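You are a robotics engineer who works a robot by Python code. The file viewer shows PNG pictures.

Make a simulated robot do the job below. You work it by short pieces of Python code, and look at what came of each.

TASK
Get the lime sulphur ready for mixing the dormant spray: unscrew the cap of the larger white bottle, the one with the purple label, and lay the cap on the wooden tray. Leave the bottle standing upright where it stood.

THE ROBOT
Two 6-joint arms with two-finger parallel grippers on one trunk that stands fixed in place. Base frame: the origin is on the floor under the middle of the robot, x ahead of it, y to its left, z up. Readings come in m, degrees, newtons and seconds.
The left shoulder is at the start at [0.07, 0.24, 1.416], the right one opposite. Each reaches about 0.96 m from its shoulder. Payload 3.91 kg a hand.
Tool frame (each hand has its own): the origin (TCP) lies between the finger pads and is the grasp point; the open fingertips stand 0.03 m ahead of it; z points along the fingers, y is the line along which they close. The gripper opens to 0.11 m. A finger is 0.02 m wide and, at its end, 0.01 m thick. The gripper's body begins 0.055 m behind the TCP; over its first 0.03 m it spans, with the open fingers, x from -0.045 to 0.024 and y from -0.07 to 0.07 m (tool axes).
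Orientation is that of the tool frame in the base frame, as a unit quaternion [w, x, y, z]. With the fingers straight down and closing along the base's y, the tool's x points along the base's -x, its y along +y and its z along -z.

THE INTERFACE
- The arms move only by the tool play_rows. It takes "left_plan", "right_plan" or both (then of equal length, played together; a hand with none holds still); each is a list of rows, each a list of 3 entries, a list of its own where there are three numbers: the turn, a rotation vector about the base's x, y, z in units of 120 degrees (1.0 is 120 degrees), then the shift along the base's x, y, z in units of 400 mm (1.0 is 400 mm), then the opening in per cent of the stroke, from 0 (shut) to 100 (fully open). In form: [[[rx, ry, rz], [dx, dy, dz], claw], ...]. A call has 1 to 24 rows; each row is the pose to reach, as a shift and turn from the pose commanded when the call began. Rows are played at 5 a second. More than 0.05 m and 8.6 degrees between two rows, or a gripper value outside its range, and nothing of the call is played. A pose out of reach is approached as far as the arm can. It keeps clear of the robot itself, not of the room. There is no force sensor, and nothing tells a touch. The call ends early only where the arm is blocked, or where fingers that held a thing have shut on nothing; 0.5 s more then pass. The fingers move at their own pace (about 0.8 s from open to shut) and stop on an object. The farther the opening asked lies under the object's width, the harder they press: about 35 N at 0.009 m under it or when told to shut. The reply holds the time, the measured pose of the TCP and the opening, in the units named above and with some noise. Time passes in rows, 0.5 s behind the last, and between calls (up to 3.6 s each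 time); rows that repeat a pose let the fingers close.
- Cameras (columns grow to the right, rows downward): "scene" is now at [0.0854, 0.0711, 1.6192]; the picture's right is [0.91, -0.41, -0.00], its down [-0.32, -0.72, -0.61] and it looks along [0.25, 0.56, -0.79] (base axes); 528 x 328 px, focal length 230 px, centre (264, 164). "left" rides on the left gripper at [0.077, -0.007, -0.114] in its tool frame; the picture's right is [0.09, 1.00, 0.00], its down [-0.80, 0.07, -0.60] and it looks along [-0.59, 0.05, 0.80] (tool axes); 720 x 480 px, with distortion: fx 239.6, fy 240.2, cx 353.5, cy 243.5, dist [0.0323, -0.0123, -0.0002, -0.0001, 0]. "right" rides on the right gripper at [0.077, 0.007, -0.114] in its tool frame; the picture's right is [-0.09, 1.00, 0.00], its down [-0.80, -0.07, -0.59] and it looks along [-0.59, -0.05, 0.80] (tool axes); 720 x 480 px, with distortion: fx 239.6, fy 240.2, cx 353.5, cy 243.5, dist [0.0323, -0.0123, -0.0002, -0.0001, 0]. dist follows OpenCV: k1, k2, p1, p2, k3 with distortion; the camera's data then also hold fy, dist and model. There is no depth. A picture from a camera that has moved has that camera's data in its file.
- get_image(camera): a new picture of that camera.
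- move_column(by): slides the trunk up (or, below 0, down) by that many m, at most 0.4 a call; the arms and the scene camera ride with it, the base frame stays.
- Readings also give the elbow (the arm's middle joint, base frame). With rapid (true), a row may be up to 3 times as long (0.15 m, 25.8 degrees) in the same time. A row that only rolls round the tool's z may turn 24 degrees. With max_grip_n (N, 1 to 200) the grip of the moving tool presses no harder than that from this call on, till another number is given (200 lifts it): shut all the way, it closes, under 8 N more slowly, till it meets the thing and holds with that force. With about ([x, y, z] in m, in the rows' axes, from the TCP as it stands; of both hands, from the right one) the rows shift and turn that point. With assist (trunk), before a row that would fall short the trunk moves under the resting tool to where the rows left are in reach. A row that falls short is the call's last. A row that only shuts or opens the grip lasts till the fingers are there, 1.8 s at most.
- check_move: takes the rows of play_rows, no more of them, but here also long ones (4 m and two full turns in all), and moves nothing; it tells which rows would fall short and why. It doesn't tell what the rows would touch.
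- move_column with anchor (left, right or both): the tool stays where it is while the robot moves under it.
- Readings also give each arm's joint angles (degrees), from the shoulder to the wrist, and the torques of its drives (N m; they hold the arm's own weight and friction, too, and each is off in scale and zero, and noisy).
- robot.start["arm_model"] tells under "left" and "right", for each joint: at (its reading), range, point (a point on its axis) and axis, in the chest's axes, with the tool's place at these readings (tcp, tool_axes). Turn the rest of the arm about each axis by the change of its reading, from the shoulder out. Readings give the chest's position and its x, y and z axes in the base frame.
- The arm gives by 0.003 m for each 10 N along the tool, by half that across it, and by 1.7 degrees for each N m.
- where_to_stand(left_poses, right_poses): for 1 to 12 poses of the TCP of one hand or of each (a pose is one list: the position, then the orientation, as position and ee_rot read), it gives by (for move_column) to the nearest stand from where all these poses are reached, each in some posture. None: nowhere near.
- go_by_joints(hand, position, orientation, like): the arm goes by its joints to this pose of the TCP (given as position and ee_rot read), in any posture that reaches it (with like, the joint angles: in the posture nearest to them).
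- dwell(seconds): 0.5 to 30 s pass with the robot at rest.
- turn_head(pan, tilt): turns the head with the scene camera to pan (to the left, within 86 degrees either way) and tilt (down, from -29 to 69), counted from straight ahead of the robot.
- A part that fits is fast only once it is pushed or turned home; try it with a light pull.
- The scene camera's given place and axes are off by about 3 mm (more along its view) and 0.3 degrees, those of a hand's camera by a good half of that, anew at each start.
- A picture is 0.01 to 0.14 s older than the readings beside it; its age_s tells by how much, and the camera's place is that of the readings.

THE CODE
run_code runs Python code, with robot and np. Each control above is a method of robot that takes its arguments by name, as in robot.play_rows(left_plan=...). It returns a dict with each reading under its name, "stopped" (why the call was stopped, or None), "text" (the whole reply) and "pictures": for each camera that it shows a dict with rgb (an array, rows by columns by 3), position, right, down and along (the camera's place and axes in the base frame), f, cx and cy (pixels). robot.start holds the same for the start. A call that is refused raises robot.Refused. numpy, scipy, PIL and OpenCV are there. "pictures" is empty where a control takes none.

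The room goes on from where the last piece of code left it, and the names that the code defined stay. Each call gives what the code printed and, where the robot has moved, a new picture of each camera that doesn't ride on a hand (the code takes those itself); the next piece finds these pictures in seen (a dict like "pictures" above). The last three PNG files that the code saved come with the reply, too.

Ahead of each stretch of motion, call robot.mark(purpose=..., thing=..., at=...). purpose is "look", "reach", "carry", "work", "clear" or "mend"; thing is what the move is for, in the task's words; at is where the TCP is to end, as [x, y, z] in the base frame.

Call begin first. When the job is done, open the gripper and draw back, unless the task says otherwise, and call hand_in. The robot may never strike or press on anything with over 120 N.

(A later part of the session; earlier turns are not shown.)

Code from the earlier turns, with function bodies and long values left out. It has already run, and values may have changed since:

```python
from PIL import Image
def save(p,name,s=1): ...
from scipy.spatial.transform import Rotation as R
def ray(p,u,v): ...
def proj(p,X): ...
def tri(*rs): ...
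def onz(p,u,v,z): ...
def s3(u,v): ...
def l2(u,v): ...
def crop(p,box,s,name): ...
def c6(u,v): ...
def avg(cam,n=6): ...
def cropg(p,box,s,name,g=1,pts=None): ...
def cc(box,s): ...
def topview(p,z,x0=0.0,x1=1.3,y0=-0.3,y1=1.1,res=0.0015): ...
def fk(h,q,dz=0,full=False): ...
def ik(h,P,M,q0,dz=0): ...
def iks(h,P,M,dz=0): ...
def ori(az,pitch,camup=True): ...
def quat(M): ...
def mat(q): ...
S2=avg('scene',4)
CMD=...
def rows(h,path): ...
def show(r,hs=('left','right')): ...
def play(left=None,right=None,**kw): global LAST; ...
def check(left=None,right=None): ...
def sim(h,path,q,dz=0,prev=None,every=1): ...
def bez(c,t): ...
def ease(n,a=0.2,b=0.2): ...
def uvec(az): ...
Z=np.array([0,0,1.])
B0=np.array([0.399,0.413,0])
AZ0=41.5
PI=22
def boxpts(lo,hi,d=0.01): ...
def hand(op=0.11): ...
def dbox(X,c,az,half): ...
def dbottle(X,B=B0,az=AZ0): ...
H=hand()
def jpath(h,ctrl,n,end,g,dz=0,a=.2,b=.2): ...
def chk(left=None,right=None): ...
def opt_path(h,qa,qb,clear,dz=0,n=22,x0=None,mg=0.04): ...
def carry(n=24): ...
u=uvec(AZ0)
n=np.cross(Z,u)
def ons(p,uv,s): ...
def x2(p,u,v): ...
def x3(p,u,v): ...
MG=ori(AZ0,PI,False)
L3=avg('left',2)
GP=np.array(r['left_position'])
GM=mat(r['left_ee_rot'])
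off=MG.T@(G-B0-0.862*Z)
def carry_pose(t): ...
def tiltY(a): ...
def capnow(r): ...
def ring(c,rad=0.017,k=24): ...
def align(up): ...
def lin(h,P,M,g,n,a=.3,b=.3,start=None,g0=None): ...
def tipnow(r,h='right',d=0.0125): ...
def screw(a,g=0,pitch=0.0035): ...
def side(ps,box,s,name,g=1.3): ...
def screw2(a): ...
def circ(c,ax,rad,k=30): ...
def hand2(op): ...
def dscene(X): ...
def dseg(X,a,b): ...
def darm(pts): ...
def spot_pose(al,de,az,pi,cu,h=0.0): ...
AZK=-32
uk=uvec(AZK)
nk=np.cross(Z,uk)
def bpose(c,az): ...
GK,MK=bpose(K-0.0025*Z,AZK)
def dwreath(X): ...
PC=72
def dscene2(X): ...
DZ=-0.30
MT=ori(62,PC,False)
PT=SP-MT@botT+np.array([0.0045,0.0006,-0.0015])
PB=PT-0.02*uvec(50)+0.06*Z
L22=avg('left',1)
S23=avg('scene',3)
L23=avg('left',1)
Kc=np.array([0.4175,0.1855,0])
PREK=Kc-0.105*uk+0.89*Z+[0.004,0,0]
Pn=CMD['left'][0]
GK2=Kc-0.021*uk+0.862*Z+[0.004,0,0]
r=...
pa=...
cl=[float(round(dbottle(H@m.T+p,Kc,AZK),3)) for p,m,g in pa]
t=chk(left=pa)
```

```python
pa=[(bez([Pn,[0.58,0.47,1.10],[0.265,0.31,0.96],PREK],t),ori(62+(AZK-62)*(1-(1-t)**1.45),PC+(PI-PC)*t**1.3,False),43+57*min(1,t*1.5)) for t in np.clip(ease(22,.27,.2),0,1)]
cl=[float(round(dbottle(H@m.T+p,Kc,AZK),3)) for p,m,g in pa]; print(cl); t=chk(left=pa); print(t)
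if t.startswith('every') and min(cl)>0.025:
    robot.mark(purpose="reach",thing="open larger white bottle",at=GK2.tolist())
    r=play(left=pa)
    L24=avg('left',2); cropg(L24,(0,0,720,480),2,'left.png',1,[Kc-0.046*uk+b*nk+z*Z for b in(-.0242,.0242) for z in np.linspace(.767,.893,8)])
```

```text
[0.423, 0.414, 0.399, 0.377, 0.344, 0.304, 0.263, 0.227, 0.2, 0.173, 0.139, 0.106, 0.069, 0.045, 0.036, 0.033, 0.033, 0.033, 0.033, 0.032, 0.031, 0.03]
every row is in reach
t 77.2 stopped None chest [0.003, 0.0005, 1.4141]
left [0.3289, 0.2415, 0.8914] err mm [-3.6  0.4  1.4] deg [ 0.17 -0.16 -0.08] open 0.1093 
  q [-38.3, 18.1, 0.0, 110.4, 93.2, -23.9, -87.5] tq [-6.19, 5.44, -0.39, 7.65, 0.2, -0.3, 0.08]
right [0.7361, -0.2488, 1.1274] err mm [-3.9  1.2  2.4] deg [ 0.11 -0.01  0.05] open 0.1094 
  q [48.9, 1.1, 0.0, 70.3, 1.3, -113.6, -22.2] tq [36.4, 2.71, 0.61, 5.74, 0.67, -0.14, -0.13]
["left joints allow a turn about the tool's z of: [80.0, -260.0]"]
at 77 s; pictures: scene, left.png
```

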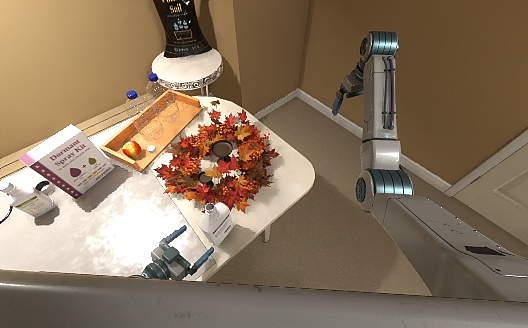

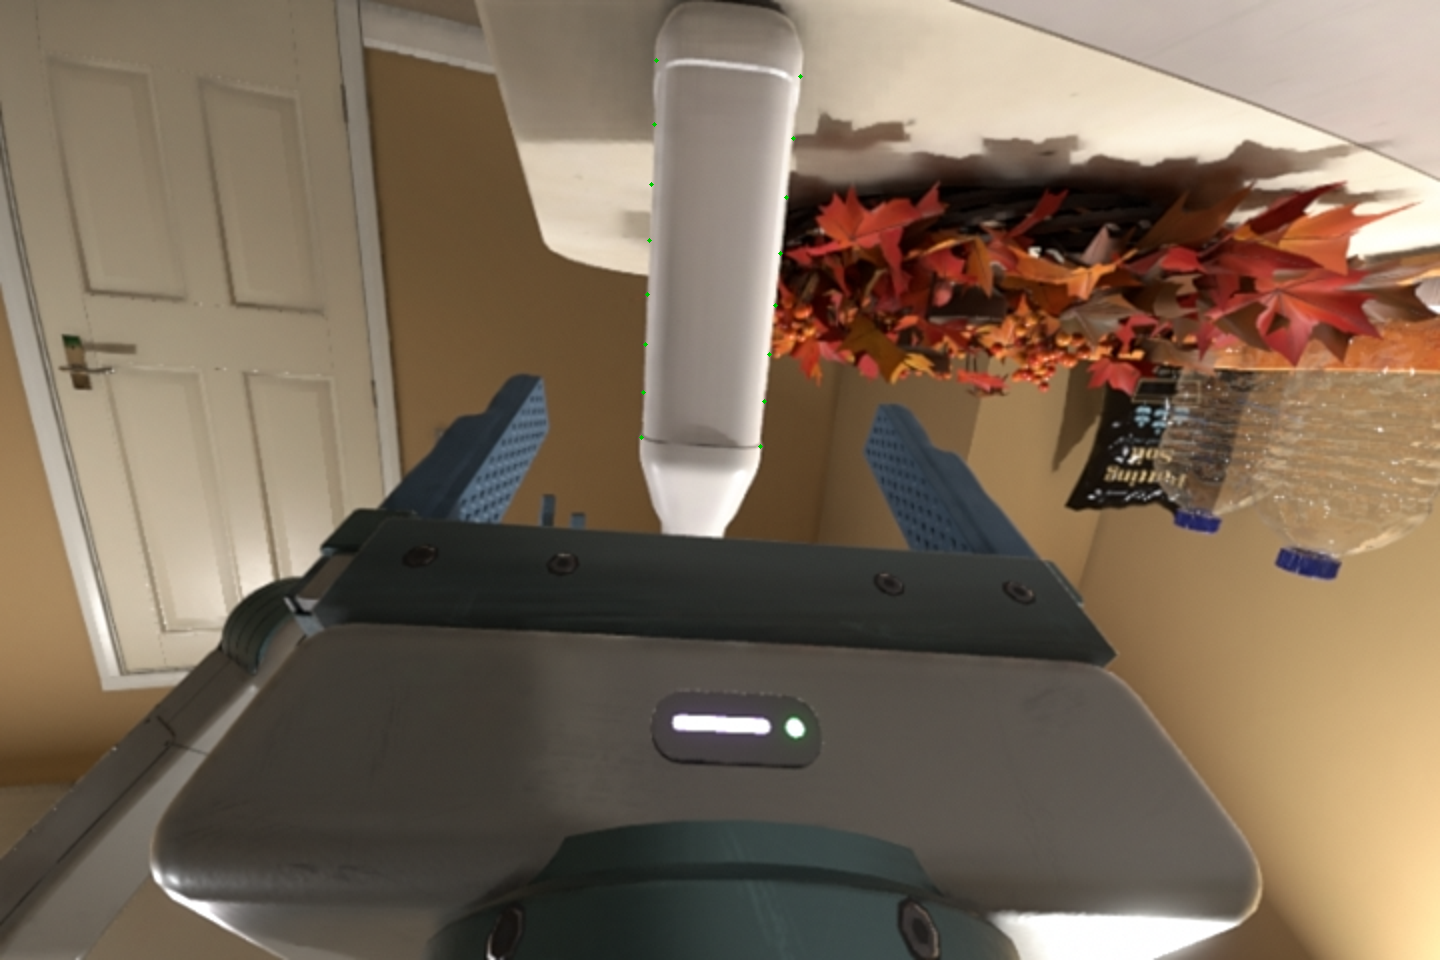

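```python
GK2=Kc-0.0205*uk+0.861*Z+[0.003,-0.0003,0]
r=play(left=[(PREK+(GK2-PREK)*t,MK,100-30*t) for t in ease(6,.2,.4)]+[(GK2,MK,0)])
L25=avg('left',1); side([L3,L25],(250,0,480,280),2,'b.png')
Kcmd=GK2-MK@off-0.862*Z; BE=B0+[0.002,0.0005,0]
cp3=[(*bpose(bez([Kcmd,Kcmd+0.05*Z,[0.365,0.30,0.055],BE+0.05*Z,BE+0.004*Z],t),AZK+(AZ0-AZK)*float(bez([0,0,0.45,1,1],t))),0) for t in ease(19,.2,.25)]+[(*bpose(BE+0.001*Z,AZ0),0),(*bpose(BE-0.002*Z,AZ0),0)]
q=sim('left',cp3,r['left_joint angles']); check(left=cp3)
```

```text
t 79.8 stopped None chest [0.0034, 0.0001, 1.4141]
left [0.3998, 0.1968, 0.8619] err mm [-3.3  0.7  0.9] deg [ 0.1  -0.4  -0.07] open 0.0538 
  q [-26.9, 8.0, 0.0, 102.4, 78.9, -29.4, -81.5] tq [-1.61, 3.62, -0.08, 8.14, 0.34, -0.07, 0.06]
right [0.7362, -0.249, 1.1273] err mm [-3.8  1.   2.3] deg [0.2  0.12 0.06] open 0.1094 
  q [48.9, 1.1, 0.0, 70.4, 1.3, -113.6, -22.2] tq [36.33, 3.41, 0.27, 6.02, 0.63, -0.07, 0.02]
["left joints allow a turn about the tool's z of: [90.0, -250.0]"]
0 [0.403 0.196 0.863] [-26.    8.    0.  101.9  77.9 -29.8 -80.1] 0.0 step 0.002 0.0 elb [-0.09  0.3   1.04] wr [0.25 0.29 0.93]
1 [0.403 0.197 0.868] [-26.3   8.2   0.  102.9  76.8 -29.6 -78.6] 0.0 step 0.005 0.2 elb [-0.09  0.3   1.04] wr [0.25 0.29 0.94]
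2 [0.401 0.2   0.875] [-27.1   8.5   0.  104.5  75.  -28.8 -76. ] 0.0 step 0.008 1.0 elb [-0.1   0.3   1.05] wr [0.25 0.29 0.95]
3 [0.397 0.208 0.885] [-28.5   9.    0.  106.6  72.5 -26.4 -72. ] 0.0 step 0.013 2.5 elb [-0.11  0.3   1.05] wr [0.24 0.29 0.96]
4 [0.392 0.22  0.893] [-30.3   9.6   0.  108.8  68.6 -22.6 -66.4] 0.0 step 0.016 4.1 elb [-0.12  0.31  1.06] wr [0.23 0.29 0.96]
5 [0.387 0.236 0.899] [-32.1  10.    0.  110.6  61.9 -17.9 -57.7] 0.0 step 0.018 5.2 elb [-0.13  0.31  1.06] wr [0.22 0.29 0.97]
6 [0.382 0.254 0.903] [-33.7  10.3   0.  112.   48.  -13.1 -41.8] 0.0 step 0.019 6.2 elb [-0.14  0.31  1.07] wr [0.21 0.29 0.97]
7 [0.378 0.273 0.906] [-34.9  10.2   0.  112.9  18.6  -9.9 -10.5] 0.0 step 0.020 6.9 elb [-0.14  0.31  1.07] wr [0.2  0.29 0.98]
8 [0.375 0.294 0.907] [-35.5  10.    0.  113.4 -19.3 -10.9  29.2] 0.0 step 0.021 7.3 elb [-0.15  0.31  1.08] wr [0.2  0.29 0.98]
9 [0.373 0.314 0.907] [-35.4   9.5   0.  113.4 -41.7 -15.6  53.3] 0.0 step 0.021 7.5 elb [-0.15  0.31  1.07] wr [0.2  0.29 0.98]
10 [0.373 0.334 0.906] [-34.6   9.    0.  112.9 -51.8 -21.4  65.2] 0.0 step 0.020 7.4 elb [-0.14  0.3   1.07] wr [0.2  0.29 0.98]
11 [0.375 0.353 0.903] [-33.2   8.5   0.  111.8 -56.8 -27.4  71.9] 0.0 step 0.019 7.0 elb [-0.14  0.3   1.07] wr [0.21 0.28 0.97]
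12 [0.378 0.37  0.898] [-31.4   8.2   0.  110.4 -59.5 -32.8  76.2] 0.0 step 0.018 6.3 elb [-0.12  0.3   1.06] wr [0.22 0.28 0.97]
13 [0.381 0.384 0.892] [-29.5   7.9   0.  108.5 -61.3 -37.3  79.4] 0.0 step 0.016 5.3 elb [-0.11  0.3   1.05] wr [0.24 0.28 0.96]
14 [0.384 0.394 0.884] [-27.9   7.7   0.  106.4 -62.6 -40.3  81.9] 0.0 step 0.013 3.8 elb [-0.1   0.29  1.05] wr [0.25 0.28 0.96]
15 [0.385 0.399 0.877] [-26.9   7.5   0.  104.7 -63.7 -41.6  83.7] 0.0 step 0.009 1.9 elb [-0.1   0.29  1.04] wr [0.25 0.28 0.95]
16 [0.386 0.401 0.871] [-26.3   7.4   0.  103.5 -64.6 -41.9  84.9] 0.0 step 0.006 0.8 elb [-0.09  0.29  1.04] wr [0.25 0.28 0.94]
17 [0.386 0.401 0.867] [-26.1   7.3   0.  102.7 -65.2 -41.8  85.7] 0.0 step 0.004 0.2 elb [-0.09  0.29  1.04] wr [0.25 0.28 0.94]
18 [0.386 0.401 0.866] [-26.    7.3   0.  102.5 -65.4 -41.8  85.9] 0.0 step 0.001 0.0 elb [-0.09  0.29  1.04] wr [0.25 0.28 0.94]
19 [0.386 0.401 0.863] [-25.9   7.2   0.  101.9 -65.9 -41.5  86.5] 0.0 step 0.003 0.0 elb [-0.09  0.29  1.04] wr [0.25 0.28 0.93]
20 [0.386 0.401 0.86 ] [-25.8   7.1   0.  101.4 -66.4 -41.3  87.1] 0.0 step 0.003 0.0 elb [-0.09  0.29  1.04] wr [0.25 0.28 0.93]
every row is in reach
at 80 s; pictures: scene, b.png
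```

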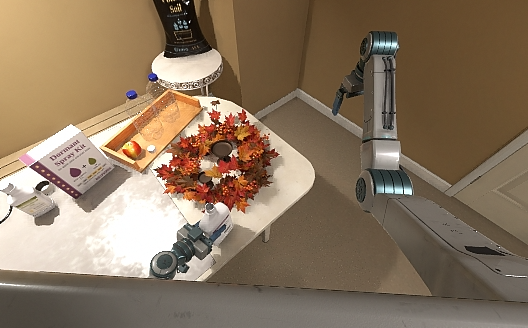

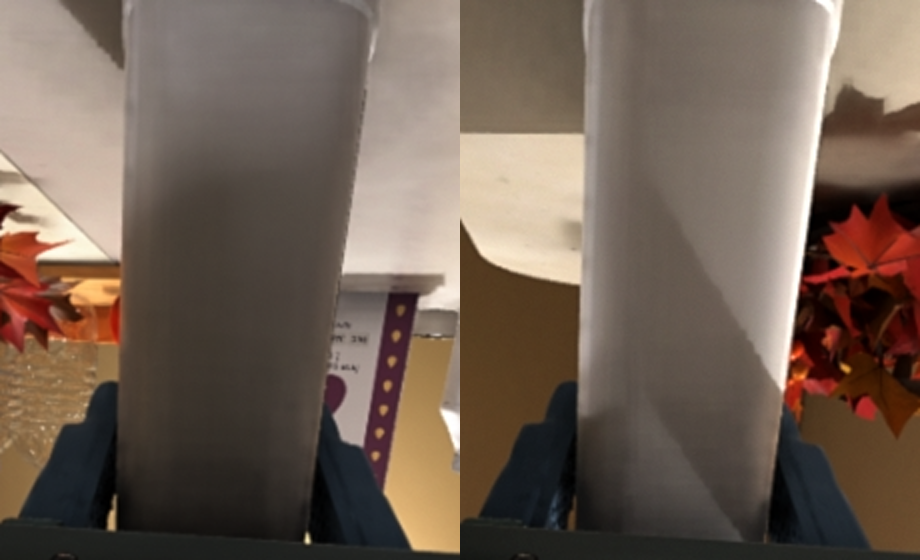

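```python
cp3=[(*bpose(bez([Kcmd,Kcmd+0.11*Z,[0.40,0.30,0.15],BE+0.11*Z,BE+0.002*Z],t),AZK+(AZ0-AZK)*float(bez([0,0,0.5,1,1],t))),0) for t in ease(23,.2,.25)]+[(*bpose(BE-0.002*Z,AZ0),0)]
q=sim('left',cp3,r['left_joint angles']); t=chk(left=cp3); print(t)
if t.startswith('every'):
    robot.mark(purpose="carry",thing="open larger white bottle, back to where it stood",at=cp3[-1][0].tolist())
    r=play(left=cp3); print(np.array(r['left_position'])-GP,np.degrees(R.from_matrix(mat(r['left_ee_rot'])@GM.T).as_rotvec()))
    L26=avg('left',1); side([L3,L26],(150,0,550,280),2,'b.png')
```

```text
0 [0.403 0.196 0.864] [-26.1   8.    0.  102.   77.7 -29.8 -79.9] 0.0 step 0.003 0.0 elb [-0.09  0.3   1.04] wr [0.25 0.29 0.93]
1 [0.403 0.196 0.871] [-26.4   8.2   0.  103.5  75.9 -29.8 -77.6] 0.0 step 0.008 0.1 elb [-0.09  0.3   1.04] wr [0.25 0.29 0.94]
2 [0.403 0.198 0.884] [-27.    8.6   0.  105.8  73.  -29.7 -73.7] 0.0 step 0.012 0.5 elb [-0.1   0.3   1.05] wr [0.25 0.29 0.95]
3 [0.402 0.202 0.9  ] [-28.    9.2   0.  108.9  68.9 -28.9 -68.2] 0.0 step 0.016 1.3 elb [-0.1   0.31  1.05] wr [0.25 0.29 0.97]
4 [0.4   0.209 0.918] [-29.3   9.9   0.  112.5  63.  -27.2 -60.4] 0.0 step 0.020 2.6 elb [-0.11  0.31  1.05] wr [0.24 0.29 0.99]
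5 [0.398 0.219 0.934] [-30.7  10.7   0.  115.7  55.5 -24.9 -50.9] 0.0 step 0.019 3.6 elb [-0.12  0.32  1.06] wr [0.24 0.29 1.01]
6 [0.396 0.232 0.948] [-32.1  11.3   0.  118.4  45.4 -22.4 -39.1] 0.0 step 0.018 4.5 elb [-0.13  0.32  1.06] wr [0.23 0.29 1.02]
7 [0.393 0.246 0.958] [-33.3  11.7   0.  120.6  32.2 -20.4 -24.3] 0.0 step 0.018 5.1 elb [-0.13  0.32  1.07] wr [0.22 0.29 1.03]
8 [0.391 0.262 0.966] [-34.3  11.8   0.  122.3  16.2 -19.6  -6.9] 0.0 step 0.018 5.6 elb [-0.14  0.32  1.07] wr [0.22 0.29 1.04]
9 [0.389 0.278 0.971] [-35.   11.7   0.  123.4  -0.6 -20.2  10.9] 0.0 step 0.017 5.9 elb [-0.14  0.32  1.08] wr [0.21 0.29 1.04]
10 [0.388 0.295 0.973] [-35.2  11.3   0.  123.9 -15.3 -22.3  26.6] 0.0 step 0.017 6.1 elb [-0.15  0.32  1.08] wr [0.21 0.28 1.04]
11 [0.386 0.312 0.972] [-35.1  10.9   0.  123.7 -26.9 -25.3  39.1] 0.0 step 0.017 6.2 elb [-0.15  0.32  1.07] wr [0.21 0.28 1.04]
12 [0.385 0.329 0.969] [-34.5  10.3   0.  123.  -35.7 -28.8  48.8] 0.0 step 0.017 6.0 elb [-0.14  0.31  1.07] wr [0.22 0.28 1.04]
13 [0.385 0.345 0.962] [-33.6   9.8   0.  121.6 -42.4 -32.5  56.3] 0.0 step 0.017 5.8 elb [-0.14  0.31  1.07] wr [0.22 0.28 1.03]
14 [0.385 0.36  0.953] [-32.4   9.4   0.  119.7 -47.6 -35.9  62.5] 0.0 step 0.017 5.3 elb [-0.13  0.31  1.06] wr [0.23 0.28 1.02]
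15 [0.385 0.373 0.942] [-31.1   9.    0.  117.2 -51.7 -38.9  67.8] 0.0 step 0.018 4.7 elb [-0.12  0.3   1.06] wr [0.23 0.28 1.01]
16 [0.385 0.384 0.927] [-29.7   8.6   0.  114.3 -55.2 -41.1  72.5] 0.0 step 0.018 4.0 elb [-0.11  0.3   1.05] wr [0.24 0.28 1.  ]
17 [0.386 0.393 0.91 ] [-28.5   8.3   0.  111.  -58.3 -42.4  76.8] 0.0 step 0.019 3.0 elb [-0.11  0.3   1.05] wr [0.25 0.28 0.98]
18 [0.386 0.398 0.895] [-27.5   8.    0.  108.  -60.8 -42.8  80.1] 0.0 step 0.016 1.7 elb [-0.1   0.3   1.05] wr [0.25 0.28 0.97]
19 [0.386 0.4   0.882] [-26.8   7.7   0.  105.5 -62.8 -42.5  82.8] 0.0 step 0.013 0.9 elb [-0.1   0.29  1.04] wr [0.25 0.28 0.95]
20 [0.386 0.401 0.872] [-26.3   7.4   0.  103.7 -64.4 -42.1  84.7] 0.0 step 0.010 0.3 elb [-0.09  0.29  1.04] wr [0.25 0.28 0.94]
21 [0.386 0.401 0.866] [-26.    7.3   0.  102.5 -65.4 -41.8  85.9] 0.0 step 0.006 0.1 elb [-0.09  0.29  1.04] wr [0.25 0.28 0.94]
22 [0.386 0.401 0.864] [-26.    7.2   0.  102.1 -65.7 -41.6  86.3] 0.0 step 0.002 0.0 elb [-0.09  0.29  1.04] wr [0.25 0.28 0.93]
23 [0.386 0.401 0.86 ] [-25.8   7.1   0.  101.4 -66.4 -41.3  87.1] 0.0 step 0.004 0.0 elb [-0.09  0.29  1.04] wr [0.25 0.28 0.93]
every row is in reach
t 85.1 stopped None chest [0.0033, 0.0002, 1.4142]
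left [0.3826, 0.4025, 0.8621] err mm [-3.8  1.2  2.1] deg [0.36 0.04 0.3 ] open 0.0538 
  q [-26.7, 7.2, 0.0, 102.4, -66.9, -41.7, 87.3] tq [0.74, 4.02, -0.42, 9.24, -1.22, 0.07, 0.18]
right [0.736, -0.2489, 1.1273] err mm [-4.   1.1  2.3] deg [0.2  0.12 0.06] open 0.1094 
  q [48.9, 1.1, 0.0, 70.4, 1.3, -113.6, -22.2] tq [36.93, 3.08, 0.87, 6.26, 0.8, -0.06, -0.01]
["left joints allow a turn about the tool's z of: [260.0, -80.0]"]
[0.0003 0.0017 0.0001] [0.047  0.0498 0.354 ]
at 85 s; pictures: scene, b.png
```

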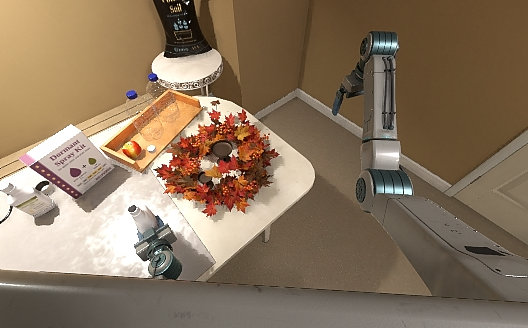

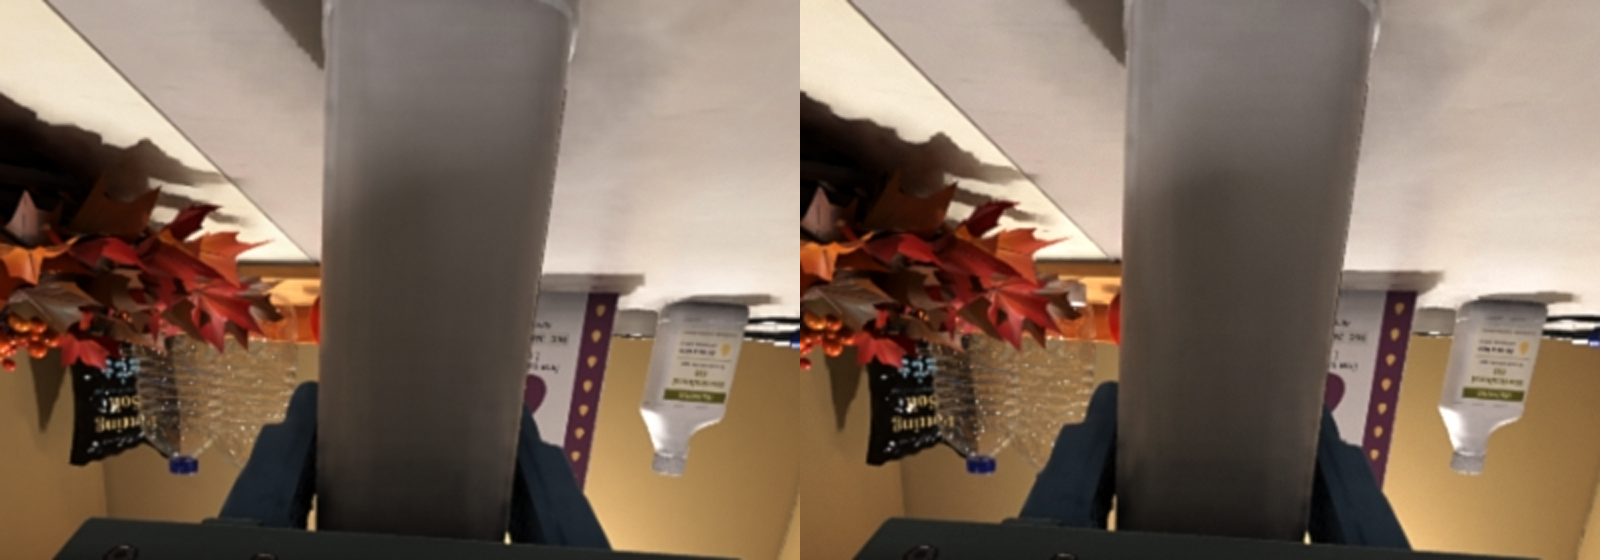

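```python
Pn=CMD['left'][0]; PE=B0-0.17*u+0.02*n+0.97*Z
pa=[(Pn,MG,100)]+[(bez([Pn,Pn-0.09*u+0.03*Z,PE],t),ori(AZ0-12*t*t,PI+16*t*t,False),100) for t in ease(10,.25,.3)]
sim('left',pa,r['left_joint angles'],every=3); print([float(round(dbottle(hand2(.11)@m.T+p-[0.004,0,0]),3)) for p,m,g in pa]); t=chk(left=pa); print(t)
if t.startswith('every'):
    robot.mark(purpose="clear",thing="open larger white bottle",at=PE.tolist())
    r=play(left=pa)
    SF=avg('scene',3); LF=avg('left',1)
    side([S2,SF],(0,60,330,290),3,'a.png',1.3); Image.fromarray(LF['rgb'].astype(np.uint8)).rotate(180).resize((1440,960)).save('left.png')
```

```text
0 [0.386 0.401 0.86 ] [-25.8   7.1   0.  101.4 -66.4 -41.3  87.1] 0.0 step 0.000 0.0 elb [-0.09  0.29  1.04] wr [0.25 0.28 0.93]
3 [0.354 0.374 0.878] [-31.1   3.5   0.  107.7 -67.1 -40.8  83.9] 0.0 step 0.026 1.0 elb [-0.12  0.26  1.05] wr [0.22 0.26 0.95]
6 [0.301 0.337 0.921] [-41.1  -0.3   0.  121.4 -55.6 -38.9  67.9] 0.0 step 0.026 3.2 elb [-0.18  0.24  1.09] wr [0.17 0.24 1.01]
9 [0.261 0.317 0.966] [-49.1   0.3   0.  134.2 -36.1 -42.6  47.9] 0.0 step 0.014 2.6 elb [-0.23  0.24  1.13] wr [0.13 0.24 1.08]
10 [0.258 0.315 0.97 ] [-49.6   0.6   0.  135.2 -34.6 -43.2  46.5] 0.0 step 0.005 0.9 elb [-0.23  0.24  1.13] wr [0.13 0.24 1.09]
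[0.002, 0.005, 0.02, 0.026, 0.025, 0.032, 0.049, 0.067, 0.083, 0.093, 0.097]
every row is in reach
t 88.4 stopped None chest [0.0026, 0.0001, 1.413]
left [0.2547, 0.3152, 0.97] err mm [-3.7 -0.1  0. ] deg [ 0.11 -0.09 -0.07] open 0.11 
  q [-50.7, 0.5, 0.0, 135.6, -35.1, -42.5, 47.1] tq [-12.76, 2.7, -0.05, 8.71, -0.51, 0.33, 0.07]
right [0.7362, -0.2492, 1.1272] err mm [-3.8  0.8  2.2] deg [0.31 0.14 0.06] open 0.1094 
  q [49.0, 1.1, 0.0, 70.2, 1.3, -113.5, -22.2] tq [35.2, 3.84, 0.67, 6.15, 0.7, -0.16, -0.03]
["left joints allow a turn about the tool's z of: [220.0, -120.0]"]
at 88 s; pictures: scene, a.png, left.png
```

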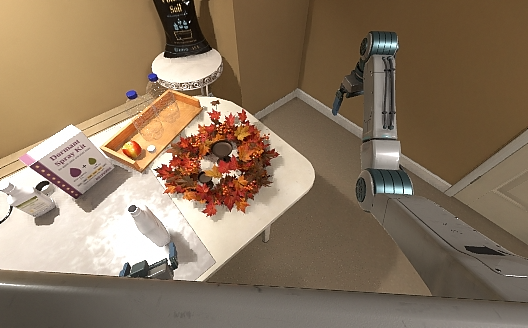

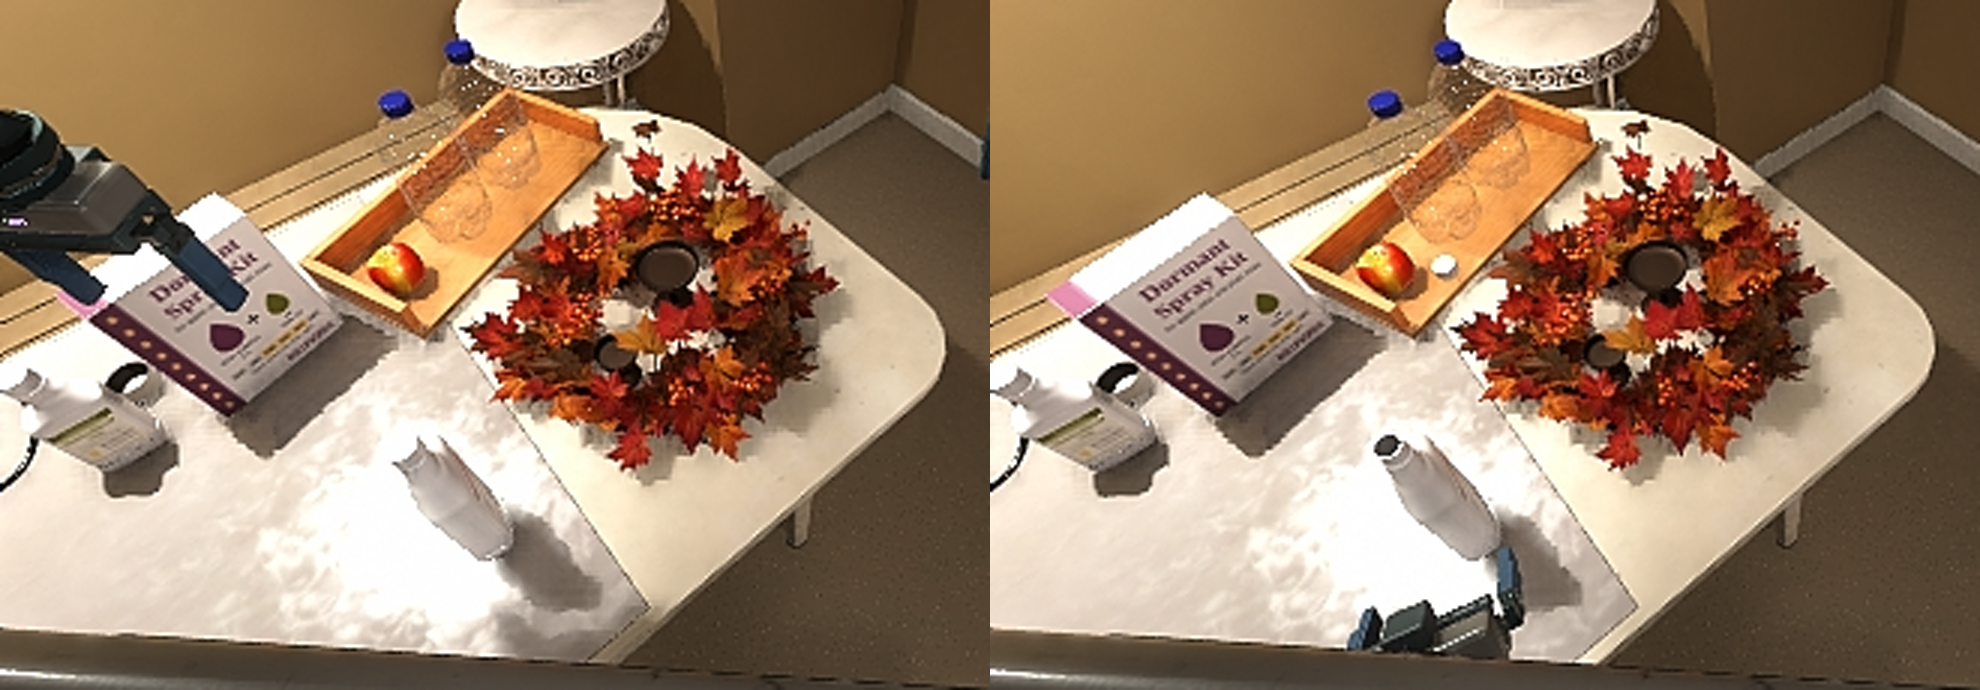

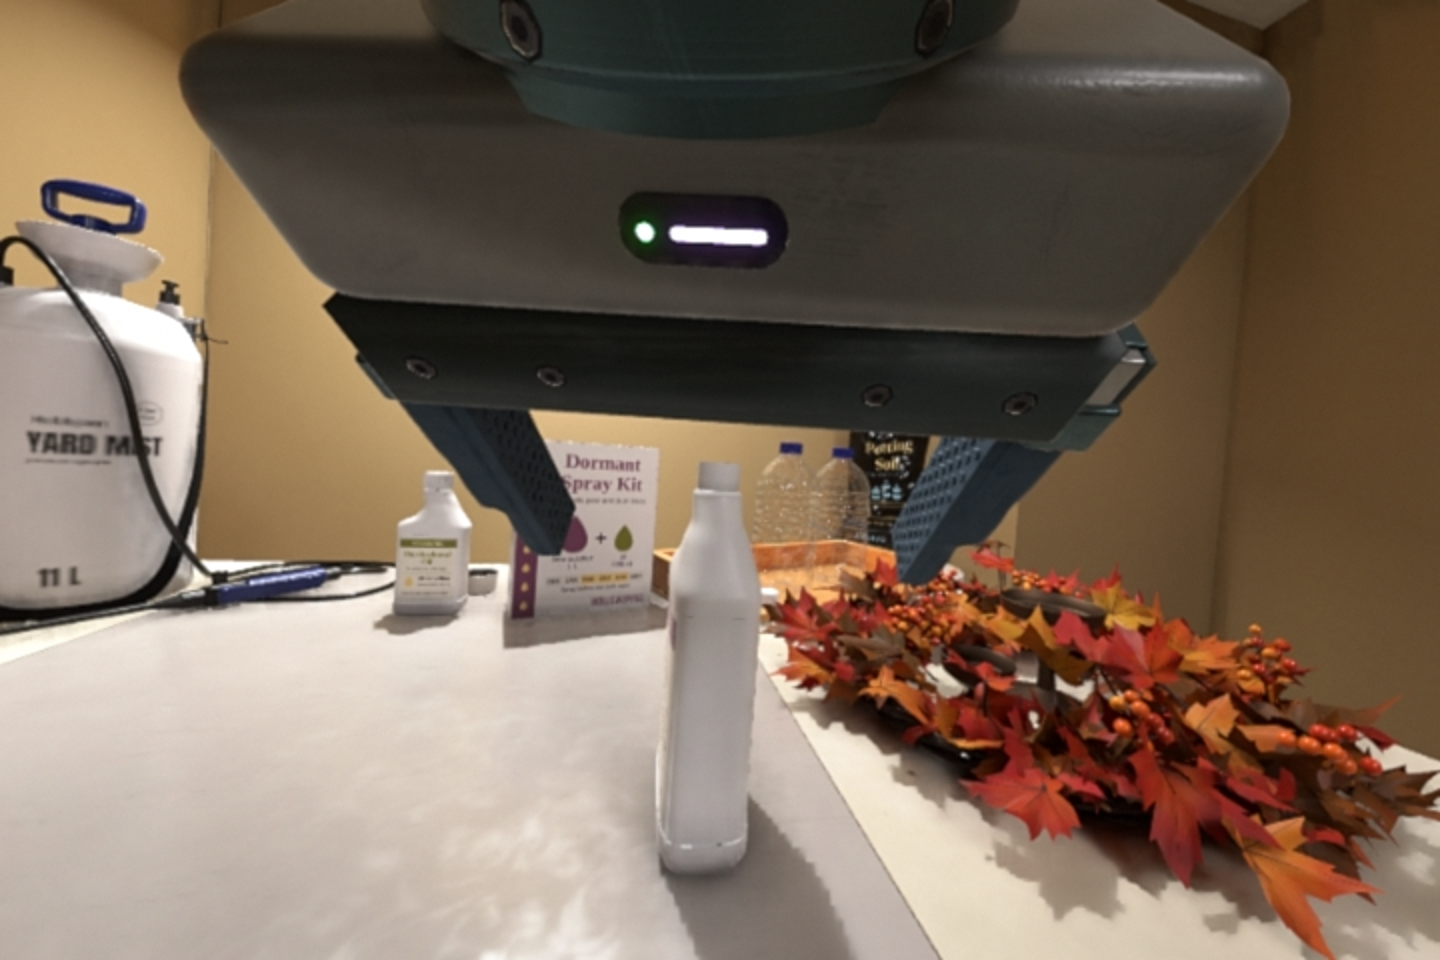

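Request:
hand_in()

```text
Handed in.
```

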